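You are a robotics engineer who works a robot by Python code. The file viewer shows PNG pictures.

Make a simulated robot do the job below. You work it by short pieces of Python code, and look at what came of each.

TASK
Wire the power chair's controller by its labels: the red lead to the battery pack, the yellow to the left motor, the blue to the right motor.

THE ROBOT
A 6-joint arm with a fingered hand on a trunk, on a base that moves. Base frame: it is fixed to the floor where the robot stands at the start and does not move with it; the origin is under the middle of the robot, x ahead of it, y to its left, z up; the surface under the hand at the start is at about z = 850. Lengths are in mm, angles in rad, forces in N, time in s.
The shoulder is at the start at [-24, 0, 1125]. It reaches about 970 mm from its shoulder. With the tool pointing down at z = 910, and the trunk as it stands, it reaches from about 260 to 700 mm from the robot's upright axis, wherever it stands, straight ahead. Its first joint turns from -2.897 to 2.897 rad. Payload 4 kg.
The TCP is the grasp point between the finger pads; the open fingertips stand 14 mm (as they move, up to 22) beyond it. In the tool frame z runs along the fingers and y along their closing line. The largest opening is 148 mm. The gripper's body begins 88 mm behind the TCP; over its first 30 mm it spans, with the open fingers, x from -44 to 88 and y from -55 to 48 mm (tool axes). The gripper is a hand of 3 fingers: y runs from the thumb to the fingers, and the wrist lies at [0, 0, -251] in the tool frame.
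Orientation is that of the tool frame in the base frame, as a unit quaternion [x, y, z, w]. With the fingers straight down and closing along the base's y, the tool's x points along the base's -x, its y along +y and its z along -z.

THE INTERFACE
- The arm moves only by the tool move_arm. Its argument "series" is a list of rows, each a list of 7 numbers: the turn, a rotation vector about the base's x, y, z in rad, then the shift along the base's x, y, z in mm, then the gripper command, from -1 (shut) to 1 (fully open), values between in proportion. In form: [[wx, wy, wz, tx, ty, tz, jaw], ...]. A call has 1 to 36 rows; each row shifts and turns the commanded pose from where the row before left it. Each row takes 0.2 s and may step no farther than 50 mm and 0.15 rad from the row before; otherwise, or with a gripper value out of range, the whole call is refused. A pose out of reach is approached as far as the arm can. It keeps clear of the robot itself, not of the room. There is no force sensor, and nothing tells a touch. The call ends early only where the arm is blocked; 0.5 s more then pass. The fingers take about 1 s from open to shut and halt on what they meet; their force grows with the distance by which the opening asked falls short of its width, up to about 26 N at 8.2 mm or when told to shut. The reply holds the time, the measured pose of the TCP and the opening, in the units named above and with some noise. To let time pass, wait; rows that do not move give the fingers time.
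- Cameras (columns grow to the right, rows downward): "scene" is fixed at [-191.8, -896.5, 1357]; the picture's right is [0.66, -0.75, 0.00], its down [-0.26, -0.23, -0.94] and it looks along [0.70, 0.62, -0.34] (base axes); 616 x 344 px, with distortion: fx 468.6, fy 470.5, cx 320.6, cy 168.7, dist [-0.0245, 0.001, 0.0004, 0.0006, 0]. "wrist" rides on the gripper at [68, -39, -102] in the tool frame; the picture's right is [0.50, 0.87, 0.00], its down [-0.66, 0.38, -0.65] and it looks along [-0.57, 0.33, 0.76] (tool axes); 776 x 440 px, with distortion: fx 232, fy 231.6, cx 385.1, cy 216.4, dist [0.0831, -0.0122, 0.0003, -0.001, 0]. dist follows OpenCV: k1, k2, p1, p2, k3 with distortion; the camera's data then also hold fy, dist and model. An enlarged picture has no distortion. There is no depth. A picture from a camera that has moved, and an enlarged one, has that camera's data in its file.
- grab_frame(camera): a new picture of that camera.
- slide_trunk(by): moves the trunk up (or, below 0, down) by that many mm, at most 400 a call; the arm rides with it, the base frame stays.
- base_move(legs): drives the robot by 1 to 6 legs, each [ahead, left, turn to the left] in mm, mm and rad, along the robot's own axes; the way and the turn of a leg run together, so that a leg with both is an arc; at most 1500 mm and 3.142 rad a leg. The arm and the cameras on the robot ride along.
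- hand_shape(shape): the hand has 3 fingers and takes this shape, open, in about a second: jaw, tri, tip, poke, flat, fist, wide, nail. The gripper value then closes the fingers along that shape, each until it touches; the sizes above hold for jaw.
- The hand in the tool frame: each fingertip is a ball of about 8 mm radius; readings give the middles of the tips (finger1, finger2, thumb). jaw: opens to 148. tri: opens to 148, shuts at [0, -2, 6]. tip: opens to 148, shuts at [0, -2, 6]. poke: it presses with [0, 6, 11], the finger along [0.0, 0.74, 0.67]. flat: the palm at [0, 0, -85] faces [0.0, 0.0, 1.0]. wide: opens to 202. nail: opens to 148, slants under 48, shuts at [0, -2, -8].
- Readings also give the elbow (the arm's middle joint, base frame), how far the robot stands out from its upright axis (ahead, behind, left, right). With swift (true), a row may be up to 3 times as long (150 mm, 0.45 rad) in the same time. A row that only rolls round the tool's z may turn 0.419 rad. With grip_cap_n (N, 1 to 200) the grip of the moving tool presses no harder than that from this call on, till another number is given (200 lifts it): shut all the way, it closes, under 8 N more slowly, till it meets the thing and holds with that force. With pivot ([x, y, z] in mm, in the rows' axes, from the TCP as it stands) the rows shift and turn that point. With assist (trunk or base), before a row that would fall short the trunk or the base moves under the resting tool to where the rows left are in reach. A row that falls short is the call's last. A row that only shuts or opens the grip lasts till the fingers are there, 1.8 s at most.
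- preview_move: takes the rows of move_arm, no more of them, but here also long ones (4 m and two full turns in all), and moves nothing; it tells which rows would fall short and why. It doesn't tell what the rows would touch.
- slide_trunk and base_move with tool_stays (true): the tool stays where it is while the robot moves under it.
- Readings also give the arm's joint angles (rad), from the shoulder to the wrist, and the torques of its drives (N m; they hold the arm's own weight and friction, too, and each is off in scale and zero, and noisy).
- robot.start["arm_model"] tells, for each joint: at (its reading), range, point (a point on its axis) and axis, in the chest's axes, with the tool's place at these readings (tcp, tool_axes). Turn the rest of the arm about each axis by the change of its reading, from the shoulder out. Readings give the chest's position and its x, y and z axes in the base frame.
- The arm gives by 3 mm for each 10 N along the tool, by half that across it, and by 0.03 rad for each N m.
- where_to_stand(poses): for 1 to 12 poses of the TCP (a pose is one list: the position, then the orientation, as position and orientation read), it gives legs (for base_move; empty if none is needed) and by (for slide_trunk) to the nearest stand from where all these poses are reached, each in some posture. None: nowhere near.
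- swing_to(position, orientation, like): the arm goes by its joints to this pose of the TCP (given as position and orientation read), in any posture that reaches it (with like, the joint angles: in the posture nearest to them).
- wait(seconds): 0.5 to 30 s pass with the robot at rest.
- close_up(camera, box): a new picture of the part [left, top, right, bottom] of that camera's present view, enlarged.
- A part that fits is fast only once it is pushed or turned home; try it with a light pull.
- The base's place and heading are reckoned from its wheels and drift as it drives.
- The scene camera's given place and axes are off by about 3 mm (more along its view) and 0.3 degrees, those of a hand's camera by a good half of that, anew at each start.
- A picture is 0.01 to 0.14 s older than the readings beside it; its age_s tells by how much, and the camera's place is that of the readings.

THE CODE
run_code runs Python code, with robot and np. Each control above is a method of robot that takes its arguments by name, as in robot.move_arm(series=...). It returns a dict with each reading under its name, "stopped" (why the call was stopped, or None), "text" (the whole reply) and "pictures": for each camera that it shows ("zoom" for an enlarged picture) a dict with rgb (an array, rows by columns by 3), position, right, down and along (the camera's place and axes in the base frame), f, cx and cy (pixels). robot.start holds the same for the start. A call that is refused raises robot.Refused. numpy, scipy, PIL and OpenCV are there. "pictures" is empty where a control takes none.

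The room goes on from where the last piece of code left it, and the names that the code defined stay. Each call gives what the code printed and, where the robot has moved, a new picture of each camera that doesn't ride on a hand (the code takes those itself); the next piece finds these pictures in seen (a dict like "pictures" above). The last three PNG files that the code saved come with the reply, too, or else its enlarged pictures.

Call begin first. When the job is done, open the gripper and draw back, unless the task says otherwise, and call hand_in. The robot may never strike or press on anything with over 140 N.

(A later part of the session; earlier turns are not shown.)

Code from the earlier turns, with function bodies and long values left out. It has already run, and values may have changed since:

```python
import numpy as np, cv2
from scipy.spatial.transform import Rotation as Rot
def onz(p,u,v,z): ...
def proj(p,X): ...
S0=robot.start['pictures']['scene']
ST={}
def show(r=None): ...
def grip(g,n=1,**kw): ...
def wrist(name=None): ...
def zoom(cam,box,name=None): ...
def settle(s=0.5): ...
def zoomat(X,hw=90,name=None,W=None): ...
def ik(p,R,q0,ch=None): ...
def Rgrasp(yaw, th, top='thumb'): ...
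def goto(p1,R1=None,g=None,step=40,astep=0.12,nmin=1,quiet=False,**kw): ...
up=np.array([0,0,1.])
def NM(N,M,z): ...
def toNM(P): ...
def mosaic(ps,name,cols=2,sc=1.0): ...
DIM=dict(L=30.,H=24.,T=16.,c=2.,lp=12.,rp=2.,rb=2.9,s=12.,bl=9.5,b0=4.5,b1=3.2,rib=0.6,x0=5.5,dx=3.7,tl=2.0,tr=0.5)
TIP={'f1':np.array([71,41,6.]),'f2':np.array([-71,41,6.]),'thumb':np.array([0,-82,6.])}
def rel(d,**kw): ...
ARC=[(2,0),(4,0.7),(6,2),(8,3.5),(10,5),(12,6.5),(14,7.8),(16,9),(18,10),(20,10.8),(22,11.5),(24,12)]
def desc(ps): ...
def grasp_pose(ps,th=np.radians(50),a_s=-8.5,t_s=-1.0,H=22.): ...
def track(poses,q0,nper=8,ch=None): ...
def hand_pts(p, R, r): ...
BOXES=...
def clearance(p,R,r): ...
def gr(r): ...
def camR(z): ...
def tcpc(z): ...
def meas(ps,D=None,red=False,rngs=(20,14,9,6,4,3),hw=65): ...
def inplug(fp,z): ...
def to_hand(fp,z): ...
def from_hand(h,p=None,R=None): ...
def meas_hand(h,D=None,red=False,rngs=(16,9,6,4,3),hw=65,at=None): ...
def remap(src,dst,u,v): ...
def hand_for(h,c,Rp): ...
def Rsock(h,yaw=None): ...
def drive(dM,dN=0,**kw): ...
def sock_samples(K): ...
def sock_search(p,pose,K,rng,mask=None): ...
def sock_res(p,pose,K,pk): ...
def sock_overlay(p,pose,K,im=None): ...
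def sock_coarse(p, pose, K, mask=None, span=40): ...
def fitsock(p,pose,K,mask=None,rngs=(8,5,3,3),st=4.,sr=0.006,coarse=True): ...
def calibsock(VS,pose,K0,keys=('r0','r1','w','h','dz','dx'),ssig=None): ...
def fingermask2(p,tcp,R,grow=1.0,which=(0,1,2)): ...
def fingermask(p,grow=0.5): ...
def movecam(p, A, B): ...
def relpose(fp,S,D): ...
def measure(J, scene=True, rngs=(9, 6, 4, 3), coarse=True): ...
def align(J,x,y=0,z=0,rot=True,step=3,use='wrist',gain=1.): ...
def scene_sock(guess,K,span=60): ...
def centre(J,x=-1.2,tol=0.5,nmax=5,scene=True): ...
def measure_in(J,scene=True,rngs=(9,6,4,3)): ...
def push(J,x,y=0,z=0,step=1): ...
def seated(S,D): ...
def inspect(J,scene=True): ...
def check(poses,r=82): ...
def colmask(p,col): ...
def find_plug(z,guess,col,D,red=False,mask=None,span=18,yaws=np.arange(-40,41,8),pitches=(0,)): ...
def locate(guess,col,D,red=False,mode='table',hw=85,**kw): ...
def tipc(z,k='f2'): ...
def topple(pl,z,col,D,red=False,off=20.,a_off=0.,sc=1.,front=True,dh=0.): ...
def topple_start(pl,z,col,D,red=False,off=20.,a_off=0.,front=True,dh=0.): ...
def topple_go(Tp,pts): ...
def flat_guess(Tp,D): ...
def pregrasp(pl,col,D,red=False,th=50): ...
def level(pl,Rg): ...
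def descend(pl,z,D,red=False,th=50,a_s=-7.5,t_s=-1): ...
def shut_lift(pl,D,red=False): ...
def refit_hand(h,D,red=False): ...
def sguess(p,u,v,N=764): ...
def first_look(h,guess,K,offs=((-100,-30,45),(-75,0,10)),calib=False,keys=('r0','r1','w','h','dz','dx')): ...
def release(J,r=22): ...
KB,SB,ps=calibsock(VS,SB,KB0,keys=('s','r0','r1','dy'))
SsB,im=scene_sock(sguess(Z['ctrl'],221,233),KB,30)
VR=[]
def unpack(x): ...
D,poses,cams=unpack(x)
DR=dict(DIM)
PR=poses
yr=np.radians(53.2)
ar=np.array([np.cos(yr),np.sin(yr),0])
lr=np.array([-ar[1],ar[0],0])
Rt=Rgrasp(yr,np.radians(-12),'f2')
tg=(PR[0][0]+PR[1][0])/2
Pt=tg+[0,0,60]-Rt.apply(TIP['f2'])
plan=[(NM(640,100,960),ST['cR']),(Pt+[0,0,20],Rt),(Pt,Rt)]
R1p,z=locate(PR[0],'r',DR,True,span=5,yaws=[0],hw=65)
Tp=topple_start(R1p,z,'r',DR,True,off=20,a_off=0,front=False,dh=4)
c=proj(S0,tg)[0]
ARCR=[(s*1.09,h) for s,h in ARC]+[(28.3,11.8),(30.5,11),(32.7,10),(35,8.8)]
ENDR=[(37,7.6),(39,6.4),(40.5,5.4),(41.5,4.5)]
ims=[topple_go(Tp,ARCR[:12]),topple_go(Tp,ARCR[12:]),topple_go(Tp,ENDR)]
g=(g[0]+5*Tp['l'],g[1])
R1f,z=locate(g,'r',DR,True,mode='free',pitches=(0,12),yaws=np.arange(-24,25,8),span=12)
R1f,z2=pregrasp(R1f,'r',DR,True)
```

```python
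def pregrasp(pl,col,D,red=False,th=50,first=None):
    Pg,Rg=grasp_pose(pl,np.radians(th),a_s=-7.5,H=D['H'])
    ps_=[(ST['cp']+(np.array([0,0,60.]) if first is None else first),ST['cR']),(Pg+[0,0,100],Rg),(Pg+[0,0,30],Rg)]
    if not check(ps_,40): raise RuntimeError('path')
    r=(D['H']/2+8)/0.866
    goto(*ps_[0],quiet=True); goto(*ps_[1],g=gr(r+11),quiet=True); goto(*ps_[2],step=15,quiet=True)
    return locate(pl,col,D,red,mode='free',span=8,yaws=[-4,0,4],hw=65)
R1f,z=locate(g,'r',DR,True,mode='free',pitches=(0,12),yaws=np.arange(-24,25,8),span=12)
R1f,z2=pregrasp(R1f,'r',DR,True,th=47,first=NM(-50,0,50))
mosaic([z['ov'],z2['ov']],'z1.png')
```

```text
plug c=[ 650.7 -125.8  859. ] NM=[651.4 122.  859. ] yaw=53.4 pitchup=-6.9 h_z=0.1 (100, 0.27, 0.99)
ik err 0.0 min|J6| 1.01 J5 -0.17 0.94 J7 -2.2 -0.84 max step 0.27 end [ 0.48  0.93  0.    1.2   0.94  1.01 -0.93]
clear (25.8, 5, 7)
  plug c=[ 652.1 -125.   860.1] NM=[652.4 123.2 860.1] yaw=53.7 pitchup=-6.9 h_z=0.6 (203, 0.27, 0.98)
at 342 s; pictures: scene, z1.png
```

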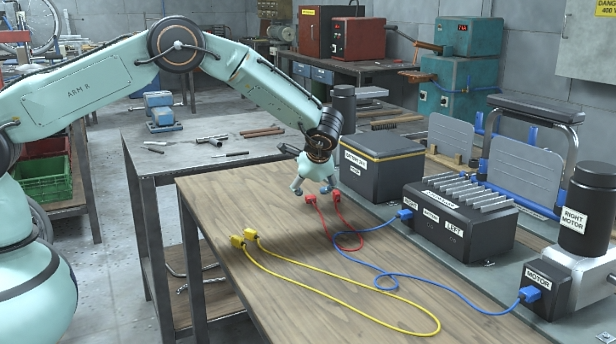

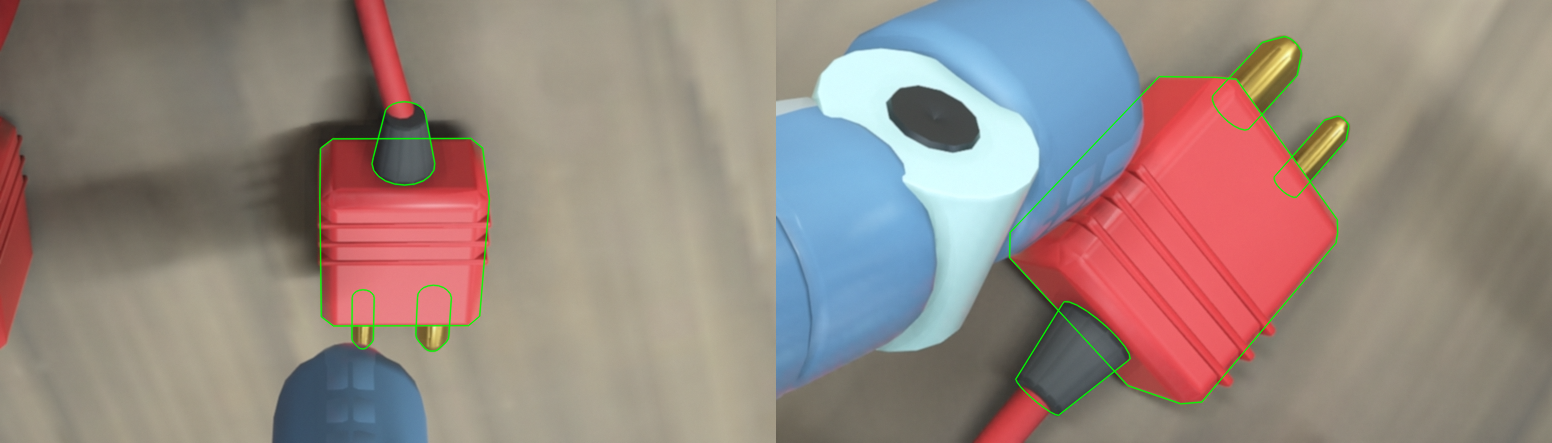

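```python
R1f,z=descend(R1f,z2,DR,True,th=47,a_s=-8.5,t_s=-0.5)
HR,zg=shut_lift(R1f,DR,True)
HR,fp,zh=refit_hand(HR,DR,True); show()
mosaic([z['ov'],zg['ov'],zh['ov'],zh],'z1.png')
```

```text
plug c=[ 652.  -125.8  861. ] NM=[652.6 122.4 861. ] yaw=53.6 pitchup=-6.8 h_z=0.4 (250, 0.27, 1.0)
  err [  0.8  -0.2 -12.3]
  plug c=[ 652.4 -126.1  859.9] NM=[653.2 122.2 859.9] yaw=53.6 pitchup=-6.8 h_z=0.4 (262, 0.3, 1.0)
  err [-0.3  1.1 -2.2]
  plug c=[ 652.4 -126.2  859.9] NM=[653.2 122.2 859.9] yaw=53.6 pitchup=-6.8 h_z=0.4 (262, 0.3, 1.0)
  tips in plug frame: top [20.  -0.2 32.4] right [-11.7 -27.9  -2.3] left [-10.6  25.7  -1.1] theta 47.2
  err [-0.5  1.  -1.8]
  plug c=[ 652.6 -126.9  859.7] NM=[653.6 121.6 859.7] yaw=53.1 pitchup=-3.9 h_z=0.0 (154, 0.28, 0.99)
  tips in plug frame: top [ 5.5 -0.4 16.3] right [ -7.3 -18.5   3.2] left [-8.3 20.2  3.7] theta 44.6
[123, 123, 123, 123, 121, 121, 97, 56, 44, 35, 34, 28]
  plug c=[ 650.8 -126.9  896.2] NM=[652.  121.  896.2] yaw=53.9 pitchup=-22.6 h_z=1.0 (124, 0.28, 0.99)
  tips in plug frame: top [-5.1 -0.  13.6] right [ -7.6 -16.4   4.9] left [-7.7 17.2  3.9] theta 63.0
t 352.0 pos [649.1, -128.3, 911.9] q [0.703, 0.622, 0.338, -0.075] w 22.3 stop None
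  tips [[-0.6, 0.0, 2.4], [-16.5, 9.7, 4.2], [-0.5, -19.8, 4.3]] J [0.483, 0.916, 0.0, 1.197, 0.932, 1.031, -0.913] base [15.4, 39.9, -0.004] trunk [-275.0, 42.0]
at 352 s; pictures: scene, z1.png
```

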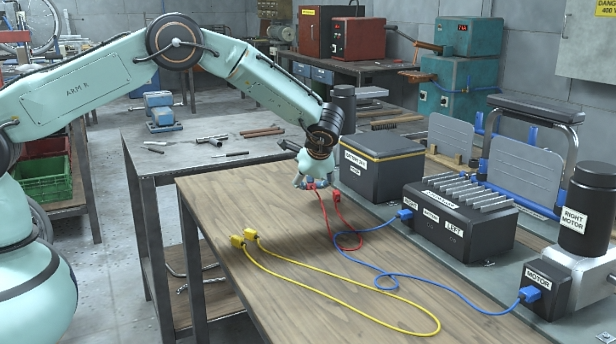

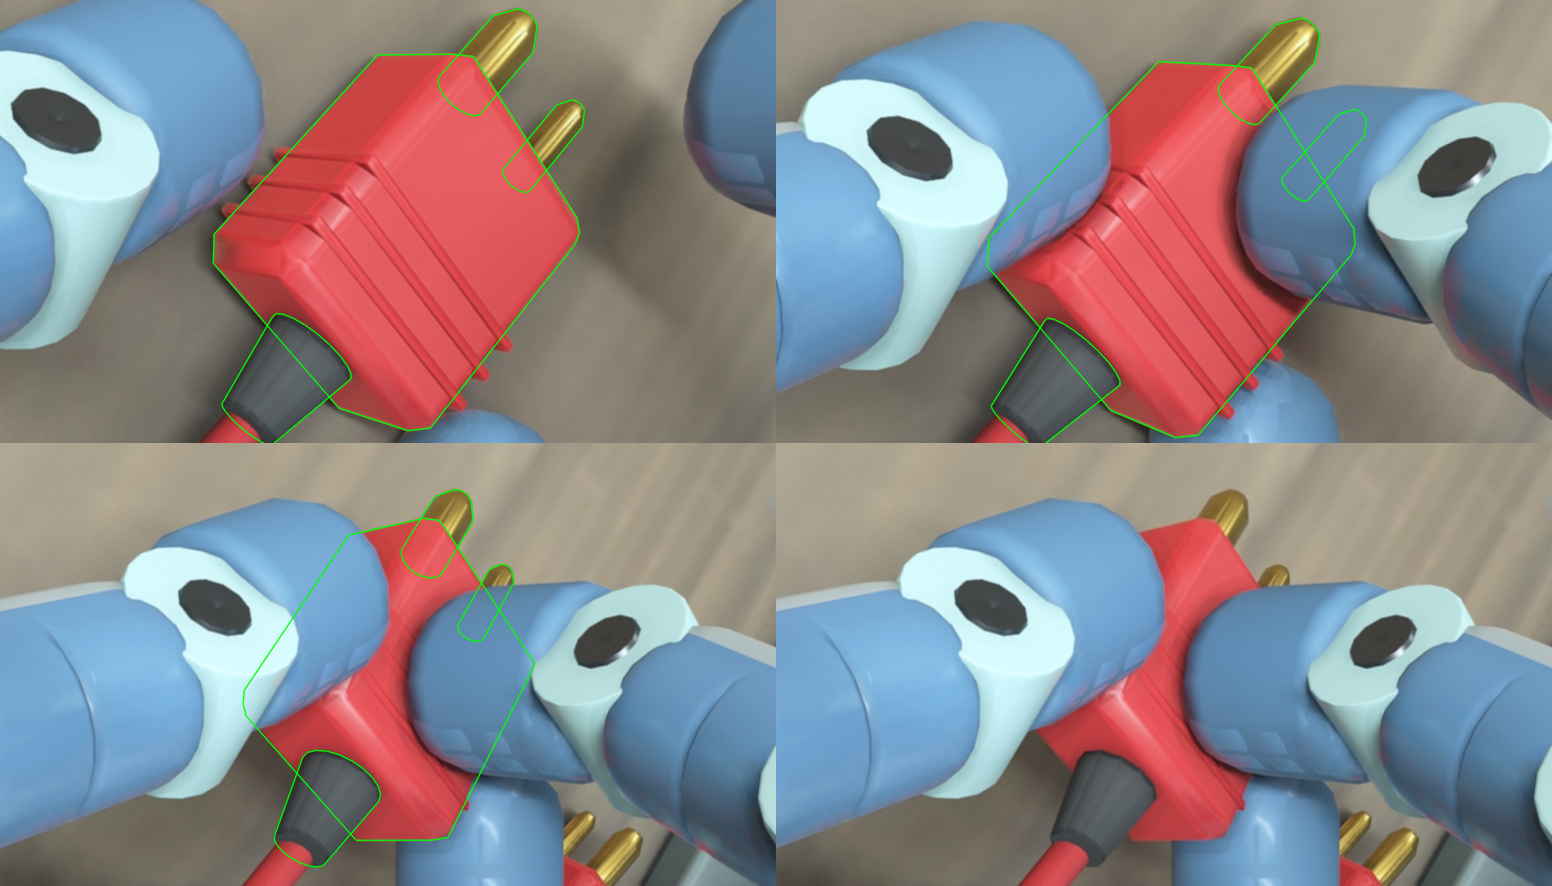

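```python
P1=ST['cp']+NM(-30,70,100)
print(check([(P1,ST['cR'])],24))
goto(P1,step=15,quiet=True); settle()
zoom('scene',[270,150,480,290],'z1.png');
```

```text
ik err 0.0 min|J6| 1.01 J5 0.9 0.92 J7 -0.9 -0.77 max step 0.04 end [ 0.38  0.67  0.    1.36  0.9   1.01 -0.77]
clear (41.3, 5, 7)
True
at 355 s; pictures: scene, z1.png
```

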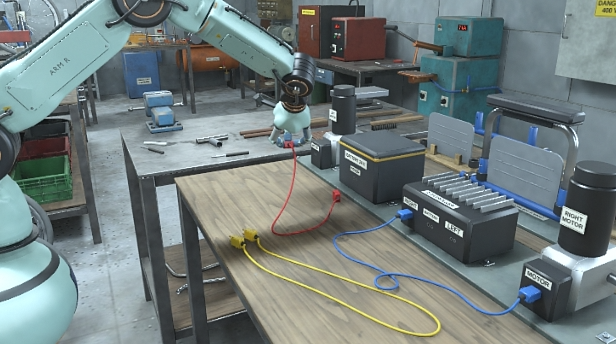

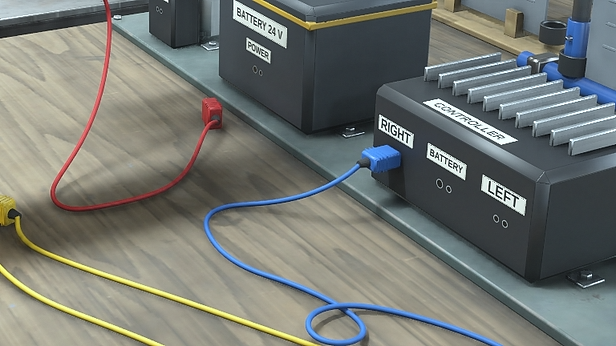

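```python
HR,fp,z=meas_hand(HR,DR,True,hw=75,rngs=(9,6,4,3))
Rp=Rot.from_euler('z',np.radians(53))*Rot.from_euler('y',np.radians(13))
P,R=hand_for(HR,NM(605,160,863),Rp)
print(check([(P+[0,0,30],R),(P,R)],24))
goto(P+[0,0,30],R,step=15,quiet=True); goto(P+[0,0,5],R,step=5,quiet=True)
HR,fp,z=meas_hand(HR,DR,True,hw=75,rngs=(9,6,4,3))
rel([0,0,862.3-fp[0][2]],step=2,quiet=True)
grip(gr(22),2); grip(gr(30),2); grip(gr(34),1); settle()
z1=zoomat(fp[0],75)
rel([0,0,35],step=6,quiet=True)
R1f,z=locate((np.array([*fp[0][:2],860.]),Rot.from_euler('z',np.radians(53))),'r',DR,True,mode='free',pitches=(0,10),yaws=np.arange(-24,25,8),span=12)
mosaic([z1,z['ov']],'z1.png')
```

```text
plug c=[649.5 -49.5 993.5] NM=[622.3 192.5 993.5] yaw=54.4 pitchup=-22.6 h_z=1.1 (122, 0.28, 1.0) | change in hand [0.2 0.1 0.1] [ 0.1 -0.   0.1]
ik err 0.0 min|J6| 0.98 J5 0.96 1.27 J7 -1.29 -0.85 max step 0.08 end [ 0.47  0.89  0.    1.48  1.27  0.98 -1.29]
clear (8.0, 10, 7)
True
  plug c=[625.2 -71.7 869.2] NM=[607.8 162.9 869.2] yaw=52.8 pitchup=-13.0 h_z=-0.2 (115, 0.26, 1.0) | change in hand [ 0.1  0.3 -0.3] [ 0.1 -0.3 -0.2]
  plug c=[624.4 -71.9 860.7] NM=[607.1 162.4 860.7] yaw=51.5 pitchup=-10.4 h_z=0.8 (156, 0.25, 0.94)
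at 366 s; pictures: scene, z1.png
```

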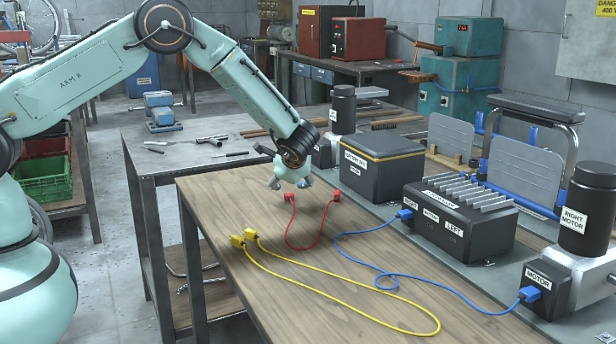

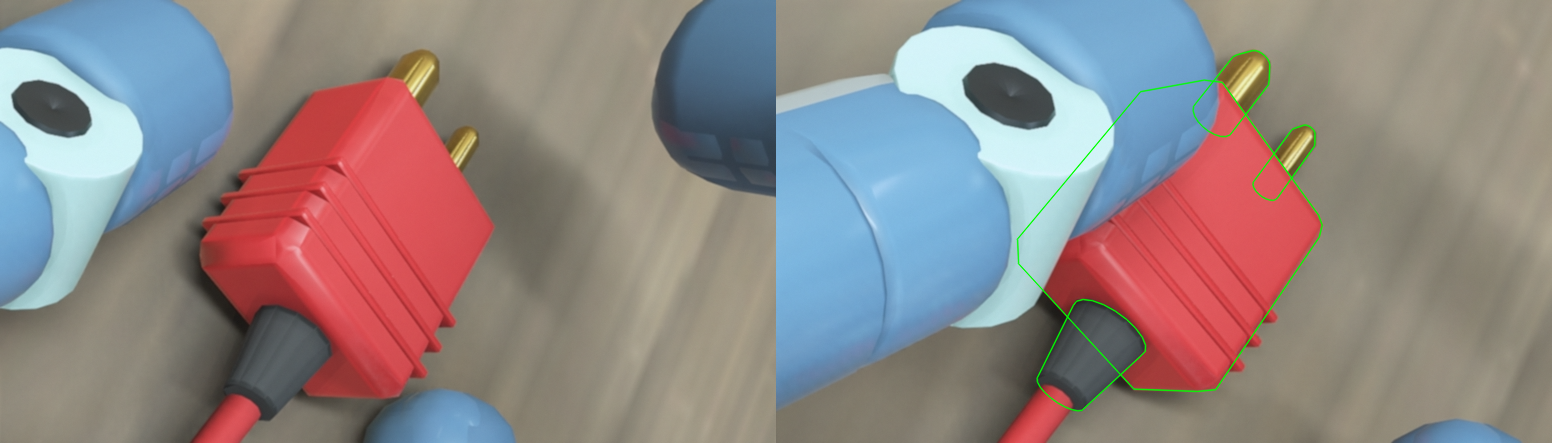

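```python
for z_ in (858,862,866): print(z_,toNM(onz(VR[1],840-776,305,z_)),toNM(onz(VR[1],930-776,415,z_)),toNM(onz(VR[2],700,800-443,z_)),toNM(onz(VR[2],760,720-443,z_)))
tg=PR[1][0]-21*lr; tg[2]=873; print(toNM(tg))
for hd in(53,35,20,5):
    for tl in(-12,-7):
        R=Rgrasp(np.radians(hd),np.radians(tl),'f2'); P=tg-R.apply(TIP['f2'])
        q,e=ik(P,R,[0.3,1.1,0,0.6,0,1.3,-2]); q2,e2=ik(P+[0,0,25],R,q)
        print(hd,tl,q.round(2),round(e,1),round(e2,1),clearance(P,R,82))
```

```text
858 [752.739  98.518 858.   ] [753.812 126.251 858.   ] [754.19  105.637 858.   ] [752.603 123.978 858.   ]
862 [750.083  96.289 862.   ] [751.13  123.362 862.   ] [751.475 108.084 862.   ] [749.926 125.989 862.   ]
866 [747.427  94.061 866.   ] [748.448 120.473 866.   ] [748.76  110.532 866.   ] [747.249 128.    866.   ]
[739.06   96.391 873.   ]
53 -12 [ 0.32  1.32  0.    0.21 -0.16  1.5  -2.29] 24.5 25.3 [(-2.0, 5, 6), (0.5, 6, 6), (6.4, 13, 0)]
53 -7 [ 0.35  1.33  0.    0.21 -0.07  1.47 -2.32] 19.1 19.7 [(-2.0, 5, 6), (0.7, 6, 6), (11.9, 13, 0)]
35 -12 [ 0.32  1.32  0.    0.21 -0.13  1.57 -1.98] 18.9 19.6 [(-2.0, 5, 6), (0.5, 6, 6), (13.6, 7, 6)]
35 -7 [ 0.34  1.33  0.    0.21 -0.06  1.53 -2.  ] 8.3 8.9 [(-2.0, 5, 6), (0.7, 6, 6), (13.9, 7, 6)]
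20 -12 [ 0.31  1.32  0.    0.21 -0.09  1.62 -1.71] 15.0 15.8 [(-2.0, 5, 6), (0.5, 6, 6), (13.6, 7, 6)]
20 -7 [ 0.33  1.33  0.    0.21 -0.03  1.57 -1.73] 0.9 1.6 [(-2.0, 5, 6), (0.7, 6, 6), (13.9, 7, 6)]
5 -12 [ 0.3   1.32  0.    0.21 -0.04  1.65 -1.44] 12.3 13.1 [(-2.0, 5, 6), (0.5, 6, 6), (13.6, 7, 6)]
5 -7 [ 0.32  1.21  0.    0.46 -0.01  1.46 -1.45] 0.0 0.0 [(-2.0, 5, 6), (0.7, 6, 6), (13.9, 7, 6)]
at 366 s; pictures: none, as the robot has not moved
```

```python
def topple_start(pl,z,col,D,R,red=False,off=20.,a_off=0.,dh=0.):
    a=pl[1].apply([1,0,0]); a[2]=0; a/=np.linalg.norm(a); l=np.array([-a[1],a[0],0]); yaw=np.arctan2(a[1],a[0])
    tg=lambda pl:pl[0]-l*off+a*a_off+up*(19+dh-D['H']/2)
    goto(ST['cp']+tg(pl)+[0,0,17]-R.apply(TIP['f2'])-tcpc(z),R,step=10,quiet=True)
    pl,z=locate(pl,col,D,red,span=5,yaws=[0],hw=65); e=tg(pl)-tipc(z); print('  tip err',e.round(1))
    rel([e[0],e[1],0],step=3,quiet=True); rel([0,0,e[2]+2],step=4,quiet=True)
    pl,z=locate(pl,col,D,red,span=5,yaws=[0],hw=65); e=tg(pl)-tipc(z); print('  tip err',e.round(1))
    rel(e,step=2,quiet=True)
    return dict(C0=ST['cp']+l*(off-D['T']/2-12.5),l=l,a=a,yaw=yaw,pl=pl,z=z)
Rt=Rgrasp(np.radians(5),np.radians(-6),'f2'); Pt=tg+[0,0,35]-Rt.apply(TIP['f2'])
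plan=[(ST['cp']+[0,0,60],ST['cR']),(Pt+NM(-40,0,40),Rt),(Pt,Rt)]
if check(plan,82):
    goto(*plan[0],quiet=True); goto(*plan[1],quiet=True); goto(*plan[2],g=1,step=15,quiet=True)
    R2p,z=locate(PR[1],'r',DR,True,span=10,yaws=np.arange(-16,17,8),hw=75)
    mosaic([wrist(),z['ov']],'z1.png')
```

```text
ik err 0.0 min|J6| 1.0 J5 -0.0 1.23 J7 -1.46 -1.1 max step 0.25 end [ 0.32  1.13  0.    0.52 -0.    1.46 -1.46]
clear (18.5, 10, 7)
  plug c=[ 705.4 -171.2  862.6] NM=[719.   99.8 862.6] yaw=38.1 pitchup=0.0 h_z=90.0 (122, 0.27, 0.99)
at 371 s; pictures: scene, z1.png
```

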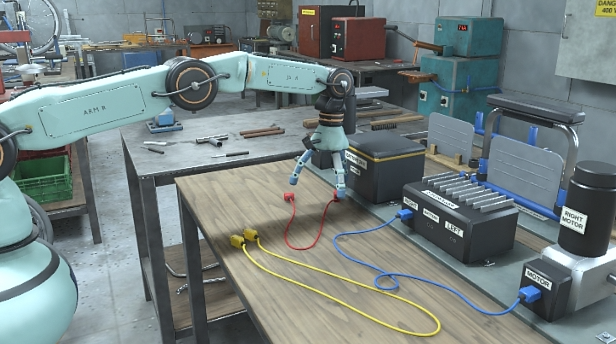

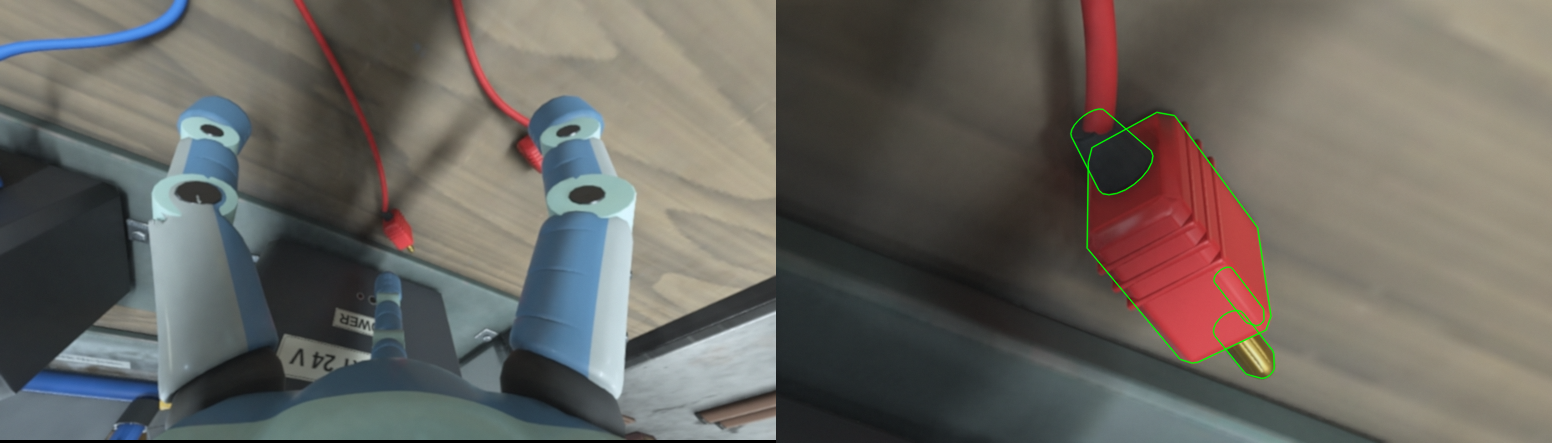

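```python
Tp=topple_start(R2p,z,'r',DR,Rt,True,off=21,a_off=-1,dh=4)
ims=[Tp['z']['ov'],topple_go(Tp,ARCR[:12]),topple_go(Tp,ARCR[12:]),topple_go(Tp,ENDR)]
mosaic(ims,'z1.png')
```

```text
plug c=[ 707.1 -170.4  862.3] NM=[720.3 101.1 862.3] yaw=38.2 pitchup=0.0 h_z=90.0 (125, 0.24, 1.0)
  tip err [ -0.3  -0.  -16.8]
  plug c=[ 708.  -170.9  861.9] NM=[721.3 101.  861.9] yaw=38.0 pitchup=0.0 h_z=90.0 (132, 0.2, 0.99)
  tip err [-0.   0.1 -1.7]
  tip 5.1 32.3
  tip 14.6 29.3
  tip 21.3 27.0
at 381 s; pictures: scene, z1.png
```

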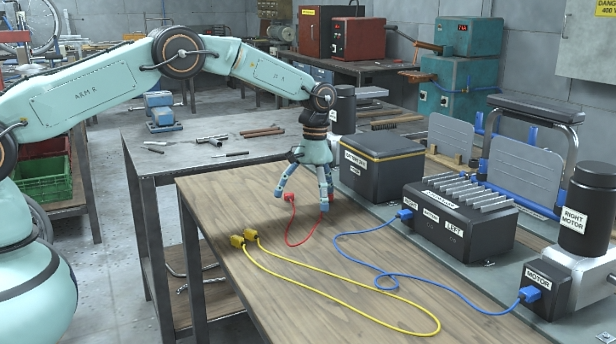

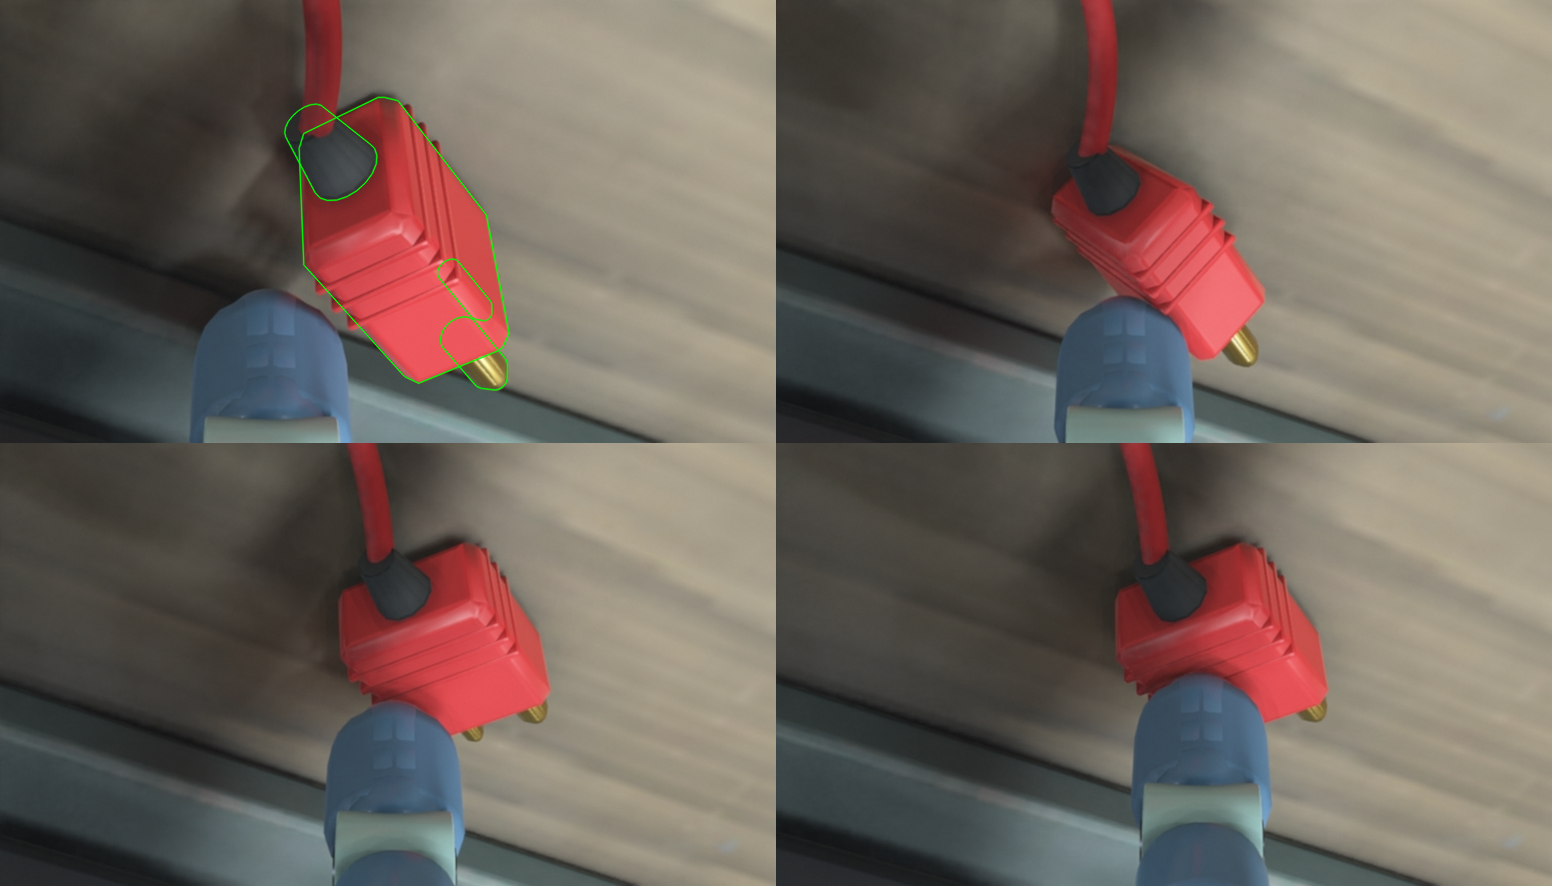

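```python
BOXES[6]=(746,1100,-600,440,850,867); BOXES[0]=(769,1000,-5,185,850,1003); BOXES[1]=(769,1000,-325,-108,850,966); BOXES[2]=(769,850,296,368,850,945)
rel([0,0,24],step=4,quiet=True); settle(1)
g=flat_guess(Tp,DR); g=(g[0]+4*Tp['l'],g[1])
R2f,z=locate(g,'r',DR,True,mode='free',pitches=(0,10),yaws=np.arange(-24,25,8),span=12)
Pg,Rg=grasp_pose(R2f,np.radians(47),a_s=-8.5,t_s=-.5,H=26); print([c_ for c_ in [clearance(Pg+[0,0,k],Rg,35) for k in(0,20)]])
R2f,z2=pregrasp(R2f,'r',DR,True,th=47,first=NM(-50,0,50))
mosaic([z['ov'],z2['ov']],'z1.png')
```

```text
plug c=[ 693.2 -151.4  858.9] NM=[700.4 113.8 858.9] yaw=32.9 pitchup=-6.5 h_z=0.4 (124, 0.16, 0.98)
[[(-2.3, 5, 7), (-1.9, 10, 7), (-1.2, 6, 7)], [(17.7, 5, 7), (18.1, 10, 7), (18.8, 6, 7)]]
ik err 0.0 min|J6| 0.77 J5 -0.0 1.05 J7 -1.44 -0.6 max step 0.18 end [ 0.46  0.91  0.    1.24  1.05  0.77 -0.72]
clear (22.2, 5, 6)
  plug c=[ 693.7 -151.5  859.3] NM=[700.9 113.8 859.3] yaw=32.9 pitchup=-6.4 h_z=0.6 (223, 0.29, 0.99)
at 390 s; pictures: scene, z1.png
```

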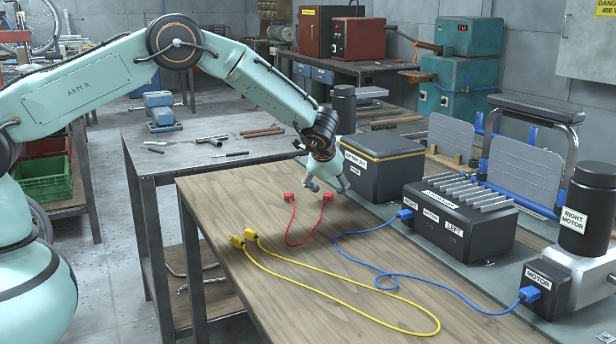

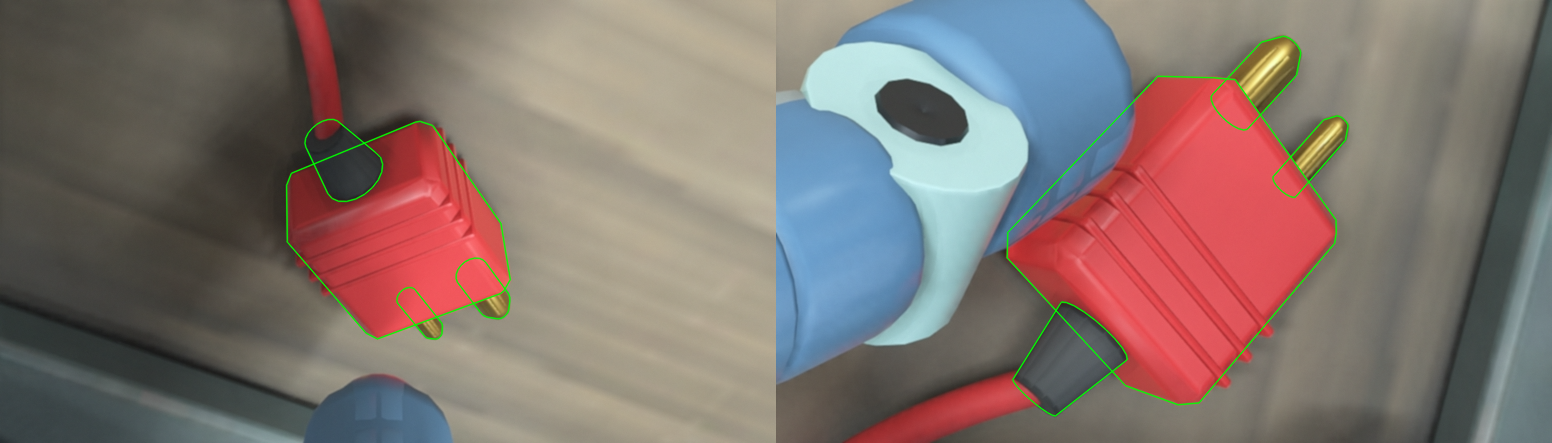

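```python
R2f,z=descend(R2f,z2,DR,True,th=47,a_s=-8.5,t_s=-0.5)
HR,zg=shut_lift(R2f,DR,True)
HR,fp,zh=refit_hand(HR,DR,True); show()
mosaic([z['ov'],zg['ov'],zh['ov'],zh],'z1.png')
```

```text
plug c=[ 693.8 -150.5  860. ] NM=[700.6 114.8 860. ] yaw=33.0 pitchup=-6.4 h_z=0.6 (256, 0.31, 0.98)
  err [  0.3  -1.  -12. ]
  plug c=[ 693.9 -152.   859.3] NM=[701.2 113.4 859.3] yaw=32.9 pitchup=-6.4 h_z=0.5 (249, 0.32, 1.0)
  err [-0.3  0.4 -2.8]
  plug c=[ 692.2 -149.9  859.4] NM=[698.9 114.7 859.4] yaw=32.9 pitchup=-6.4 h_z=0.6 (254, 0.33, 1.0)
  tips in plug frame: top [20.2  0.1 32.7] right [-10.9 -26.8  -0.9] left [-11.6  26.   -0.5] theta 47.2
  err [ 0.5  0.8 -1.7]
  plug c=[ 691.9 -150.6  862. ] NM=[698.9 113.9 862. ] yaw=34.6 pitchup=-5.6 h_z=-2.9 (82, 0.79, 0.79)
  tips in plug frame: top [ 5.9 -3.9 14. ] right [ -8.7 -21.1  -1.1] left [-7.  17.2  1. ] theta 46.4
[113, 63, 62, 50, 43, 39, 30, 29, 27, 24, 21, 20]
  plug c=[ 693.9 -154.9  895.2] NM=[702.4 110.7 895.2] yaw=33.0 pitchup=-21.7 h_z=0.6 (117, 0.25, 0.97)
  tips in plug frame: top [-5.9 -0.3 14.5] right [ -7.5 -17.6   4.1] left [-8.8 17.7  3.8] theta 62.5
t 400.8 pos [691.8, -154.4, 911.5] q [0.802, 0.486, 0.349, -0.012] w 22.8 stop None
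  tips [[0.3, 1.0, 1.6], [-17.0, 11.0, 5.0], [-0.1, -20.0, 3.9]] J [0.461, 0.899, 0.0, 1.236, 1.045, 0.778, -0.709] base [15.4, 39.9, -0.004] trunk [-275.0, 42.0]
at 401 s; pictures: scene, z1.png
```

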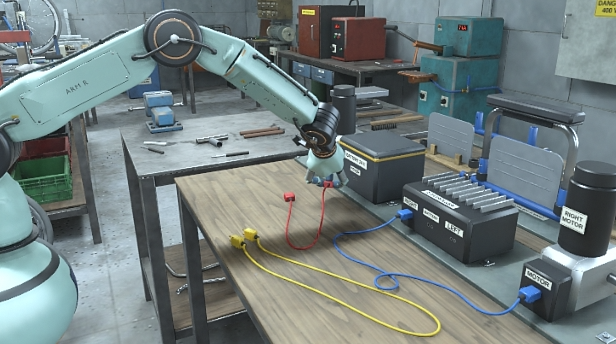

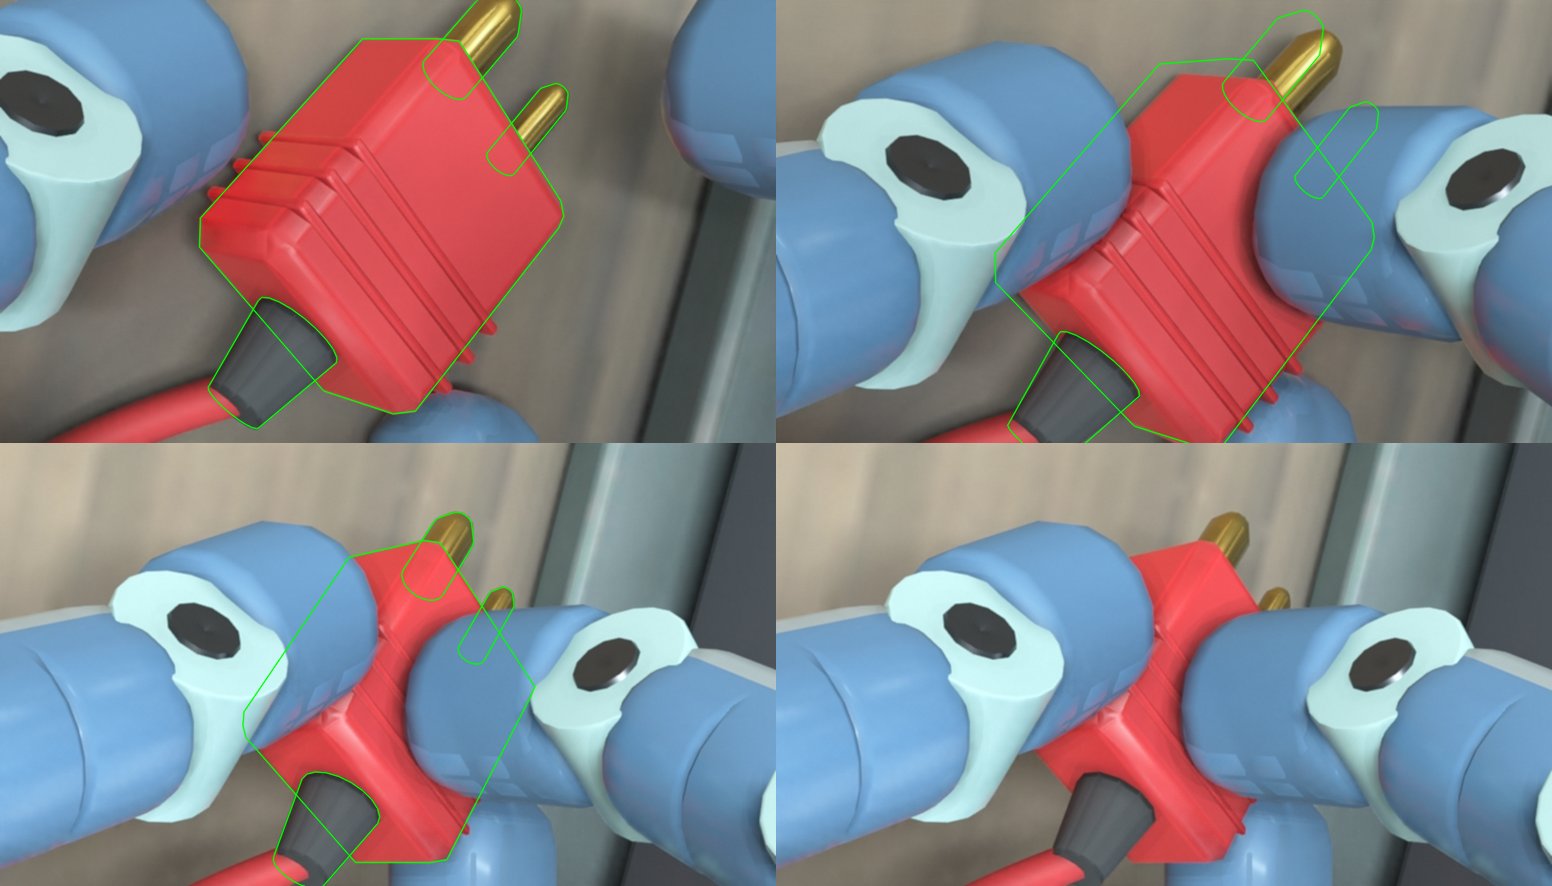

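```python
P1,R1=hand_for(HR,NM(660,40,970),Rot.from_euler('z',0.4)*Rot.from_euler('y',0.35))
P2,R2=hand_for(HR,NM(650,-170,975),Rot.from_euler('z',-0.2)*Rot.from_euler('y',0.15))
if check([(P1,R1),(P2,R2)],24):
    goto(P1,R1,step=15,astep=0.08,quiet=True); goto(P2,R2,step=20,astep=0.08,quiet=True)
    HR,fp,z=meas_hand(HR,DR,True,hw=75,rngs=(9,6,4,3))
    a=zoom('scene',[250,150,500,310],'z2.png')
    S,VS=first_look(HR,SB,KB,offs=((-100,-10,45),(-75,0,12)))
```

```text
ik err 0.0 min|J6| 0.6 J5 1.07 1.86 J7 -1.2 -0.73 max step 0.12 end [ 0.85  0.63  0.    1.73  1.86  0.6  -1.2 ]
clear (40.0, 5, 6)
  plug c=[ 546.8 -392.7  973.5] NM=[ 652.8 -164.5  973.5] yaw=-11.2 pitchup=-8.3 h_z=0.1 (125, 0.32, 0.99) | change in hand [ 0.1  0.4 -0.1] [ 0.4  0.5 -0.2]
ik err 0.0 min|J6| 0.6 J5 1.94 2.32 J7 -1.53 -1.26 max step 0.08 end [ 0.87  0.75  0.    1.71  2.32  0.66 -1.53]
clear (83.3, 0, 1)
  socket c=[ 637.8 -483.6  905.5] NM=[ 770.8 -215.6  905.5] yaw=-22.0 pitchup=-0.0 h_z=-0.1 (56, 60, 0.14)
ik err 0.0 min|J6| 0.65 J5 2.33 2.38 J7 -1.57 -1.54 max step 0.02 end [ 0.82  0.85  0.    1.62  2.38  0.65 -1.57]
clear (57.3, 0, 1)
  socket c=[ 638.1 -482.7  905.8] NM=[ 770.8 -214.6  905.8] yaw=-22.0 pitchup=0.0 h_z=-0.1 (56, 60, 0.12)
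at 410 s; pictures: scene, z2.png, z1.png
```

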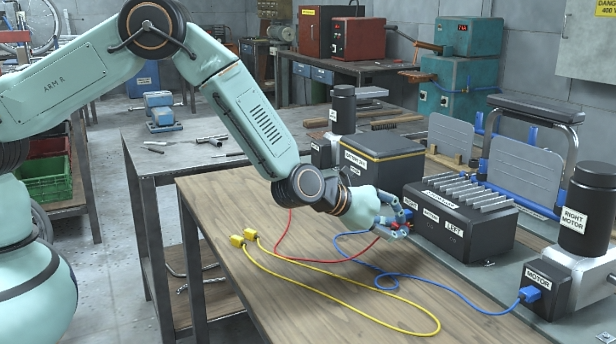

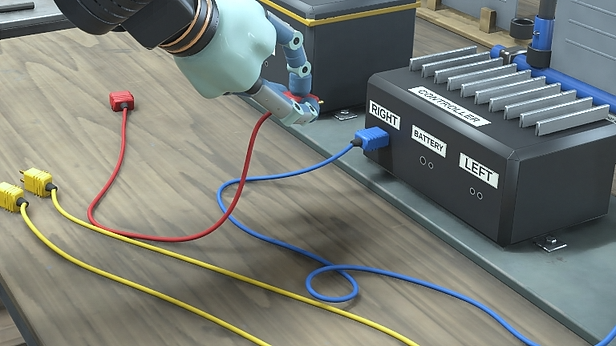

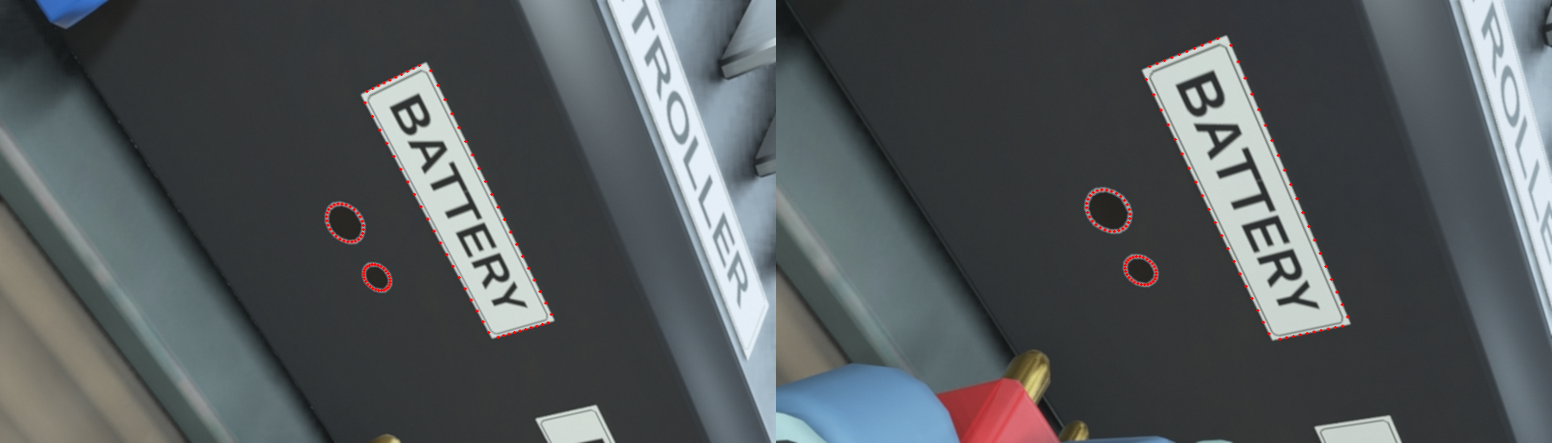

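```python
J=dict(h=HR,S=S,K=KB,D=DR,red=True,Ss=SsB)
measure(J,scene=False)
align(J,-12,step=5); measure(J)
align(J,-3.5,use='both',step=2); measure(J)
ok=centre(J); print(ok)
```

```text
wrist: tip [-47.64   4.73  12.43] ang [0.5 0.1 0.3] (56, 60, 0.1) (124, 0.39, 0.97) slip [ 0.2 -0.  -0.1] [ 0.2 -0.1  0.4]
   move [ 35.62  -4.42 -12.5 ] turn 0.6
wrist: tip [-12.46  -0.81  -1.58] ang [-0.1  0.2 -0.2] (56, 54, 0.09) (117, 0.25, 0.97) slip [ 0.1  0.3 -0.2] [-0.2 -0.3 -0.2]
both : tip [-12.43  -0.84  -1.63] ang [-0.1  0.2 -0.2] (145, 0.32, 0.94)
   move [8.88 0.72 1.51] turn 0.3
wrist: tip [-3.51 -0.17  0.76] ang [-0.3  0.2 -0.2] (44, 42, 0.08) (113, 0.34, 0.93) slip [-0.1 -0.1 -0.2] [-0.1 -0.1 -0.1]
both : tip [-3.48 -0.19  0.71] ang [-0.3  0.2 -0.2] (138, 0.4, 0.9)
   move [ 2.28  0.15 -0.57] turn 0.0
wrist: tip [-0.85 -0.23  0.19] ang [-0.1  0.  -0. ] (36, 38, 0.1) (115, 0.28, 0.9) slip [-0.1  0.1  0. ] [0.2 0.1 0. ]
both : tip [-0.82 -0.26  0.15] ang [-0.1  0.1 -0.1] (137, 0.38, 0.89)
True
at 417 s; pictures: scene, z1.png
```

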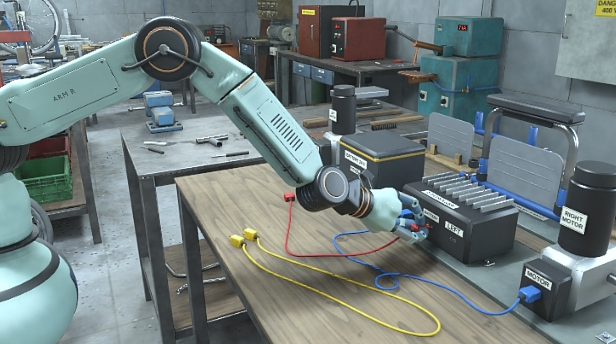

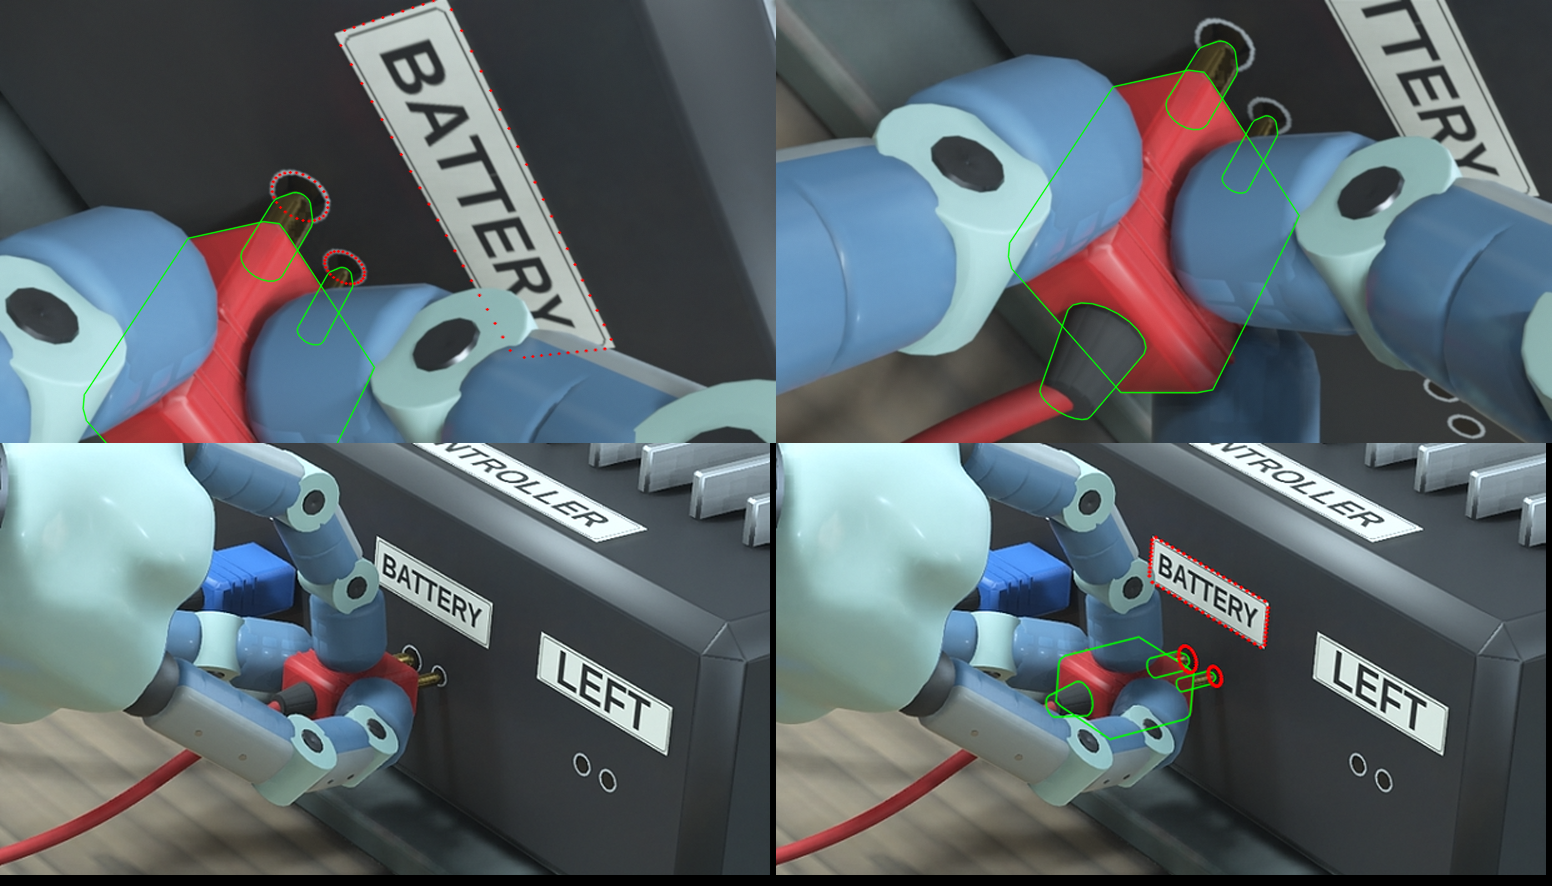

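```python
def drive_in(J,scene=True,nmax=6):
    push(J,4.2); t,an=measure_in(J,scene); tot=4.2
    if t[0]<1: return tot
    push(J,3); t,an=measure_in(J,scene); tot+=3
    if t[0]<3: return tot
    for i in range(nmax):
        h0=J['h']; push(J,3 if t[0]<10 else 1.5,0,-0.6); t,an=measure_in(J,scene); tot+=3
        if t[0]>11.1 or np.linalg.norm(J['h'][0]-h0[0])>1.6 or abs(an[1])>4: break
    return tot
print(drive_in(J,nmax=5))
```

```text
tip [2.07 0.08 0.57] ang [-0.1  1.1 -0.2] (29, 38, 0.1) (89, 0.3, 0.96) slip [-0.1 -0.6  0. ] [ 0.5 -0.9  0.2] tcp [-31.9   0.8  15.3] tq [1.19, -17.83, -1.99, -7.46, 0.5, 1.18, 0.39]
tip [3.5  0.03 0.49] ang [-0.1  0.8 -0.3] (22, 37, 0.09) (85, 0.3, 0.96) slip [-0.3  0.1 -0.4] [-0.1  0.1 -0.2] tcp [-30.    0.9  15.1] tq [1.64, -18.6, -2.02, -8.31, 0.58, 1.21, 0.36]
tip [6.16 0.09 0.47] ang [ 0.1  0.3 -0.5] (12, 35, 0.1) (87, 0.33, 0.95) slip [-0.   0.1 -0. ] [-0.4  0.5  0.4] tcp [-27.3   1.2  14.8] tq [0.3, -17.66, -1.99, -9.57, 0.43, 1.43, 0.44]
tip [6.83 0.18 0.55] ang [ 0.2 -0.1 -0.2] (9, 34, 0.08) (85, 0.31, 0.98) slip [ 0.1 -0.2 -0.1] [ 0.2  0.4 -0.2] tcp [-26.6   1.   14.7] tq [0.01, -17.35, -1.89, -10.33, 0.73, 1.27, 0.41]
tip [10.06  0.22  0.86] ang [-0.  -1.3 -0.2] (0, 32, 0.08) (88, 0.34, 0.94) slip [ 0.2  0.1 -0. ] [-0.7  1.  -0.2] tcp [-23.4   1.   14.2] tq [-0.03, -16.12, -2.22, -8.24, 0.63, 0.76, 0.4]
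tip [11.52  0.12  0.54] ang [ 0.1 -0.7 -0.4] (0, 31, 0.08) (86, 0.29, 0.97) slip [-0.2 -0.1 -0.1] [ 0.2 -0.5  0.2] tcp [-21.7   0.9  14.3] tq [-0.13, -16.51, -2.24, -8.86, 0.5, 1.02, 0.46]
19.2
at 427 s; pictures: scene, z1.png
```

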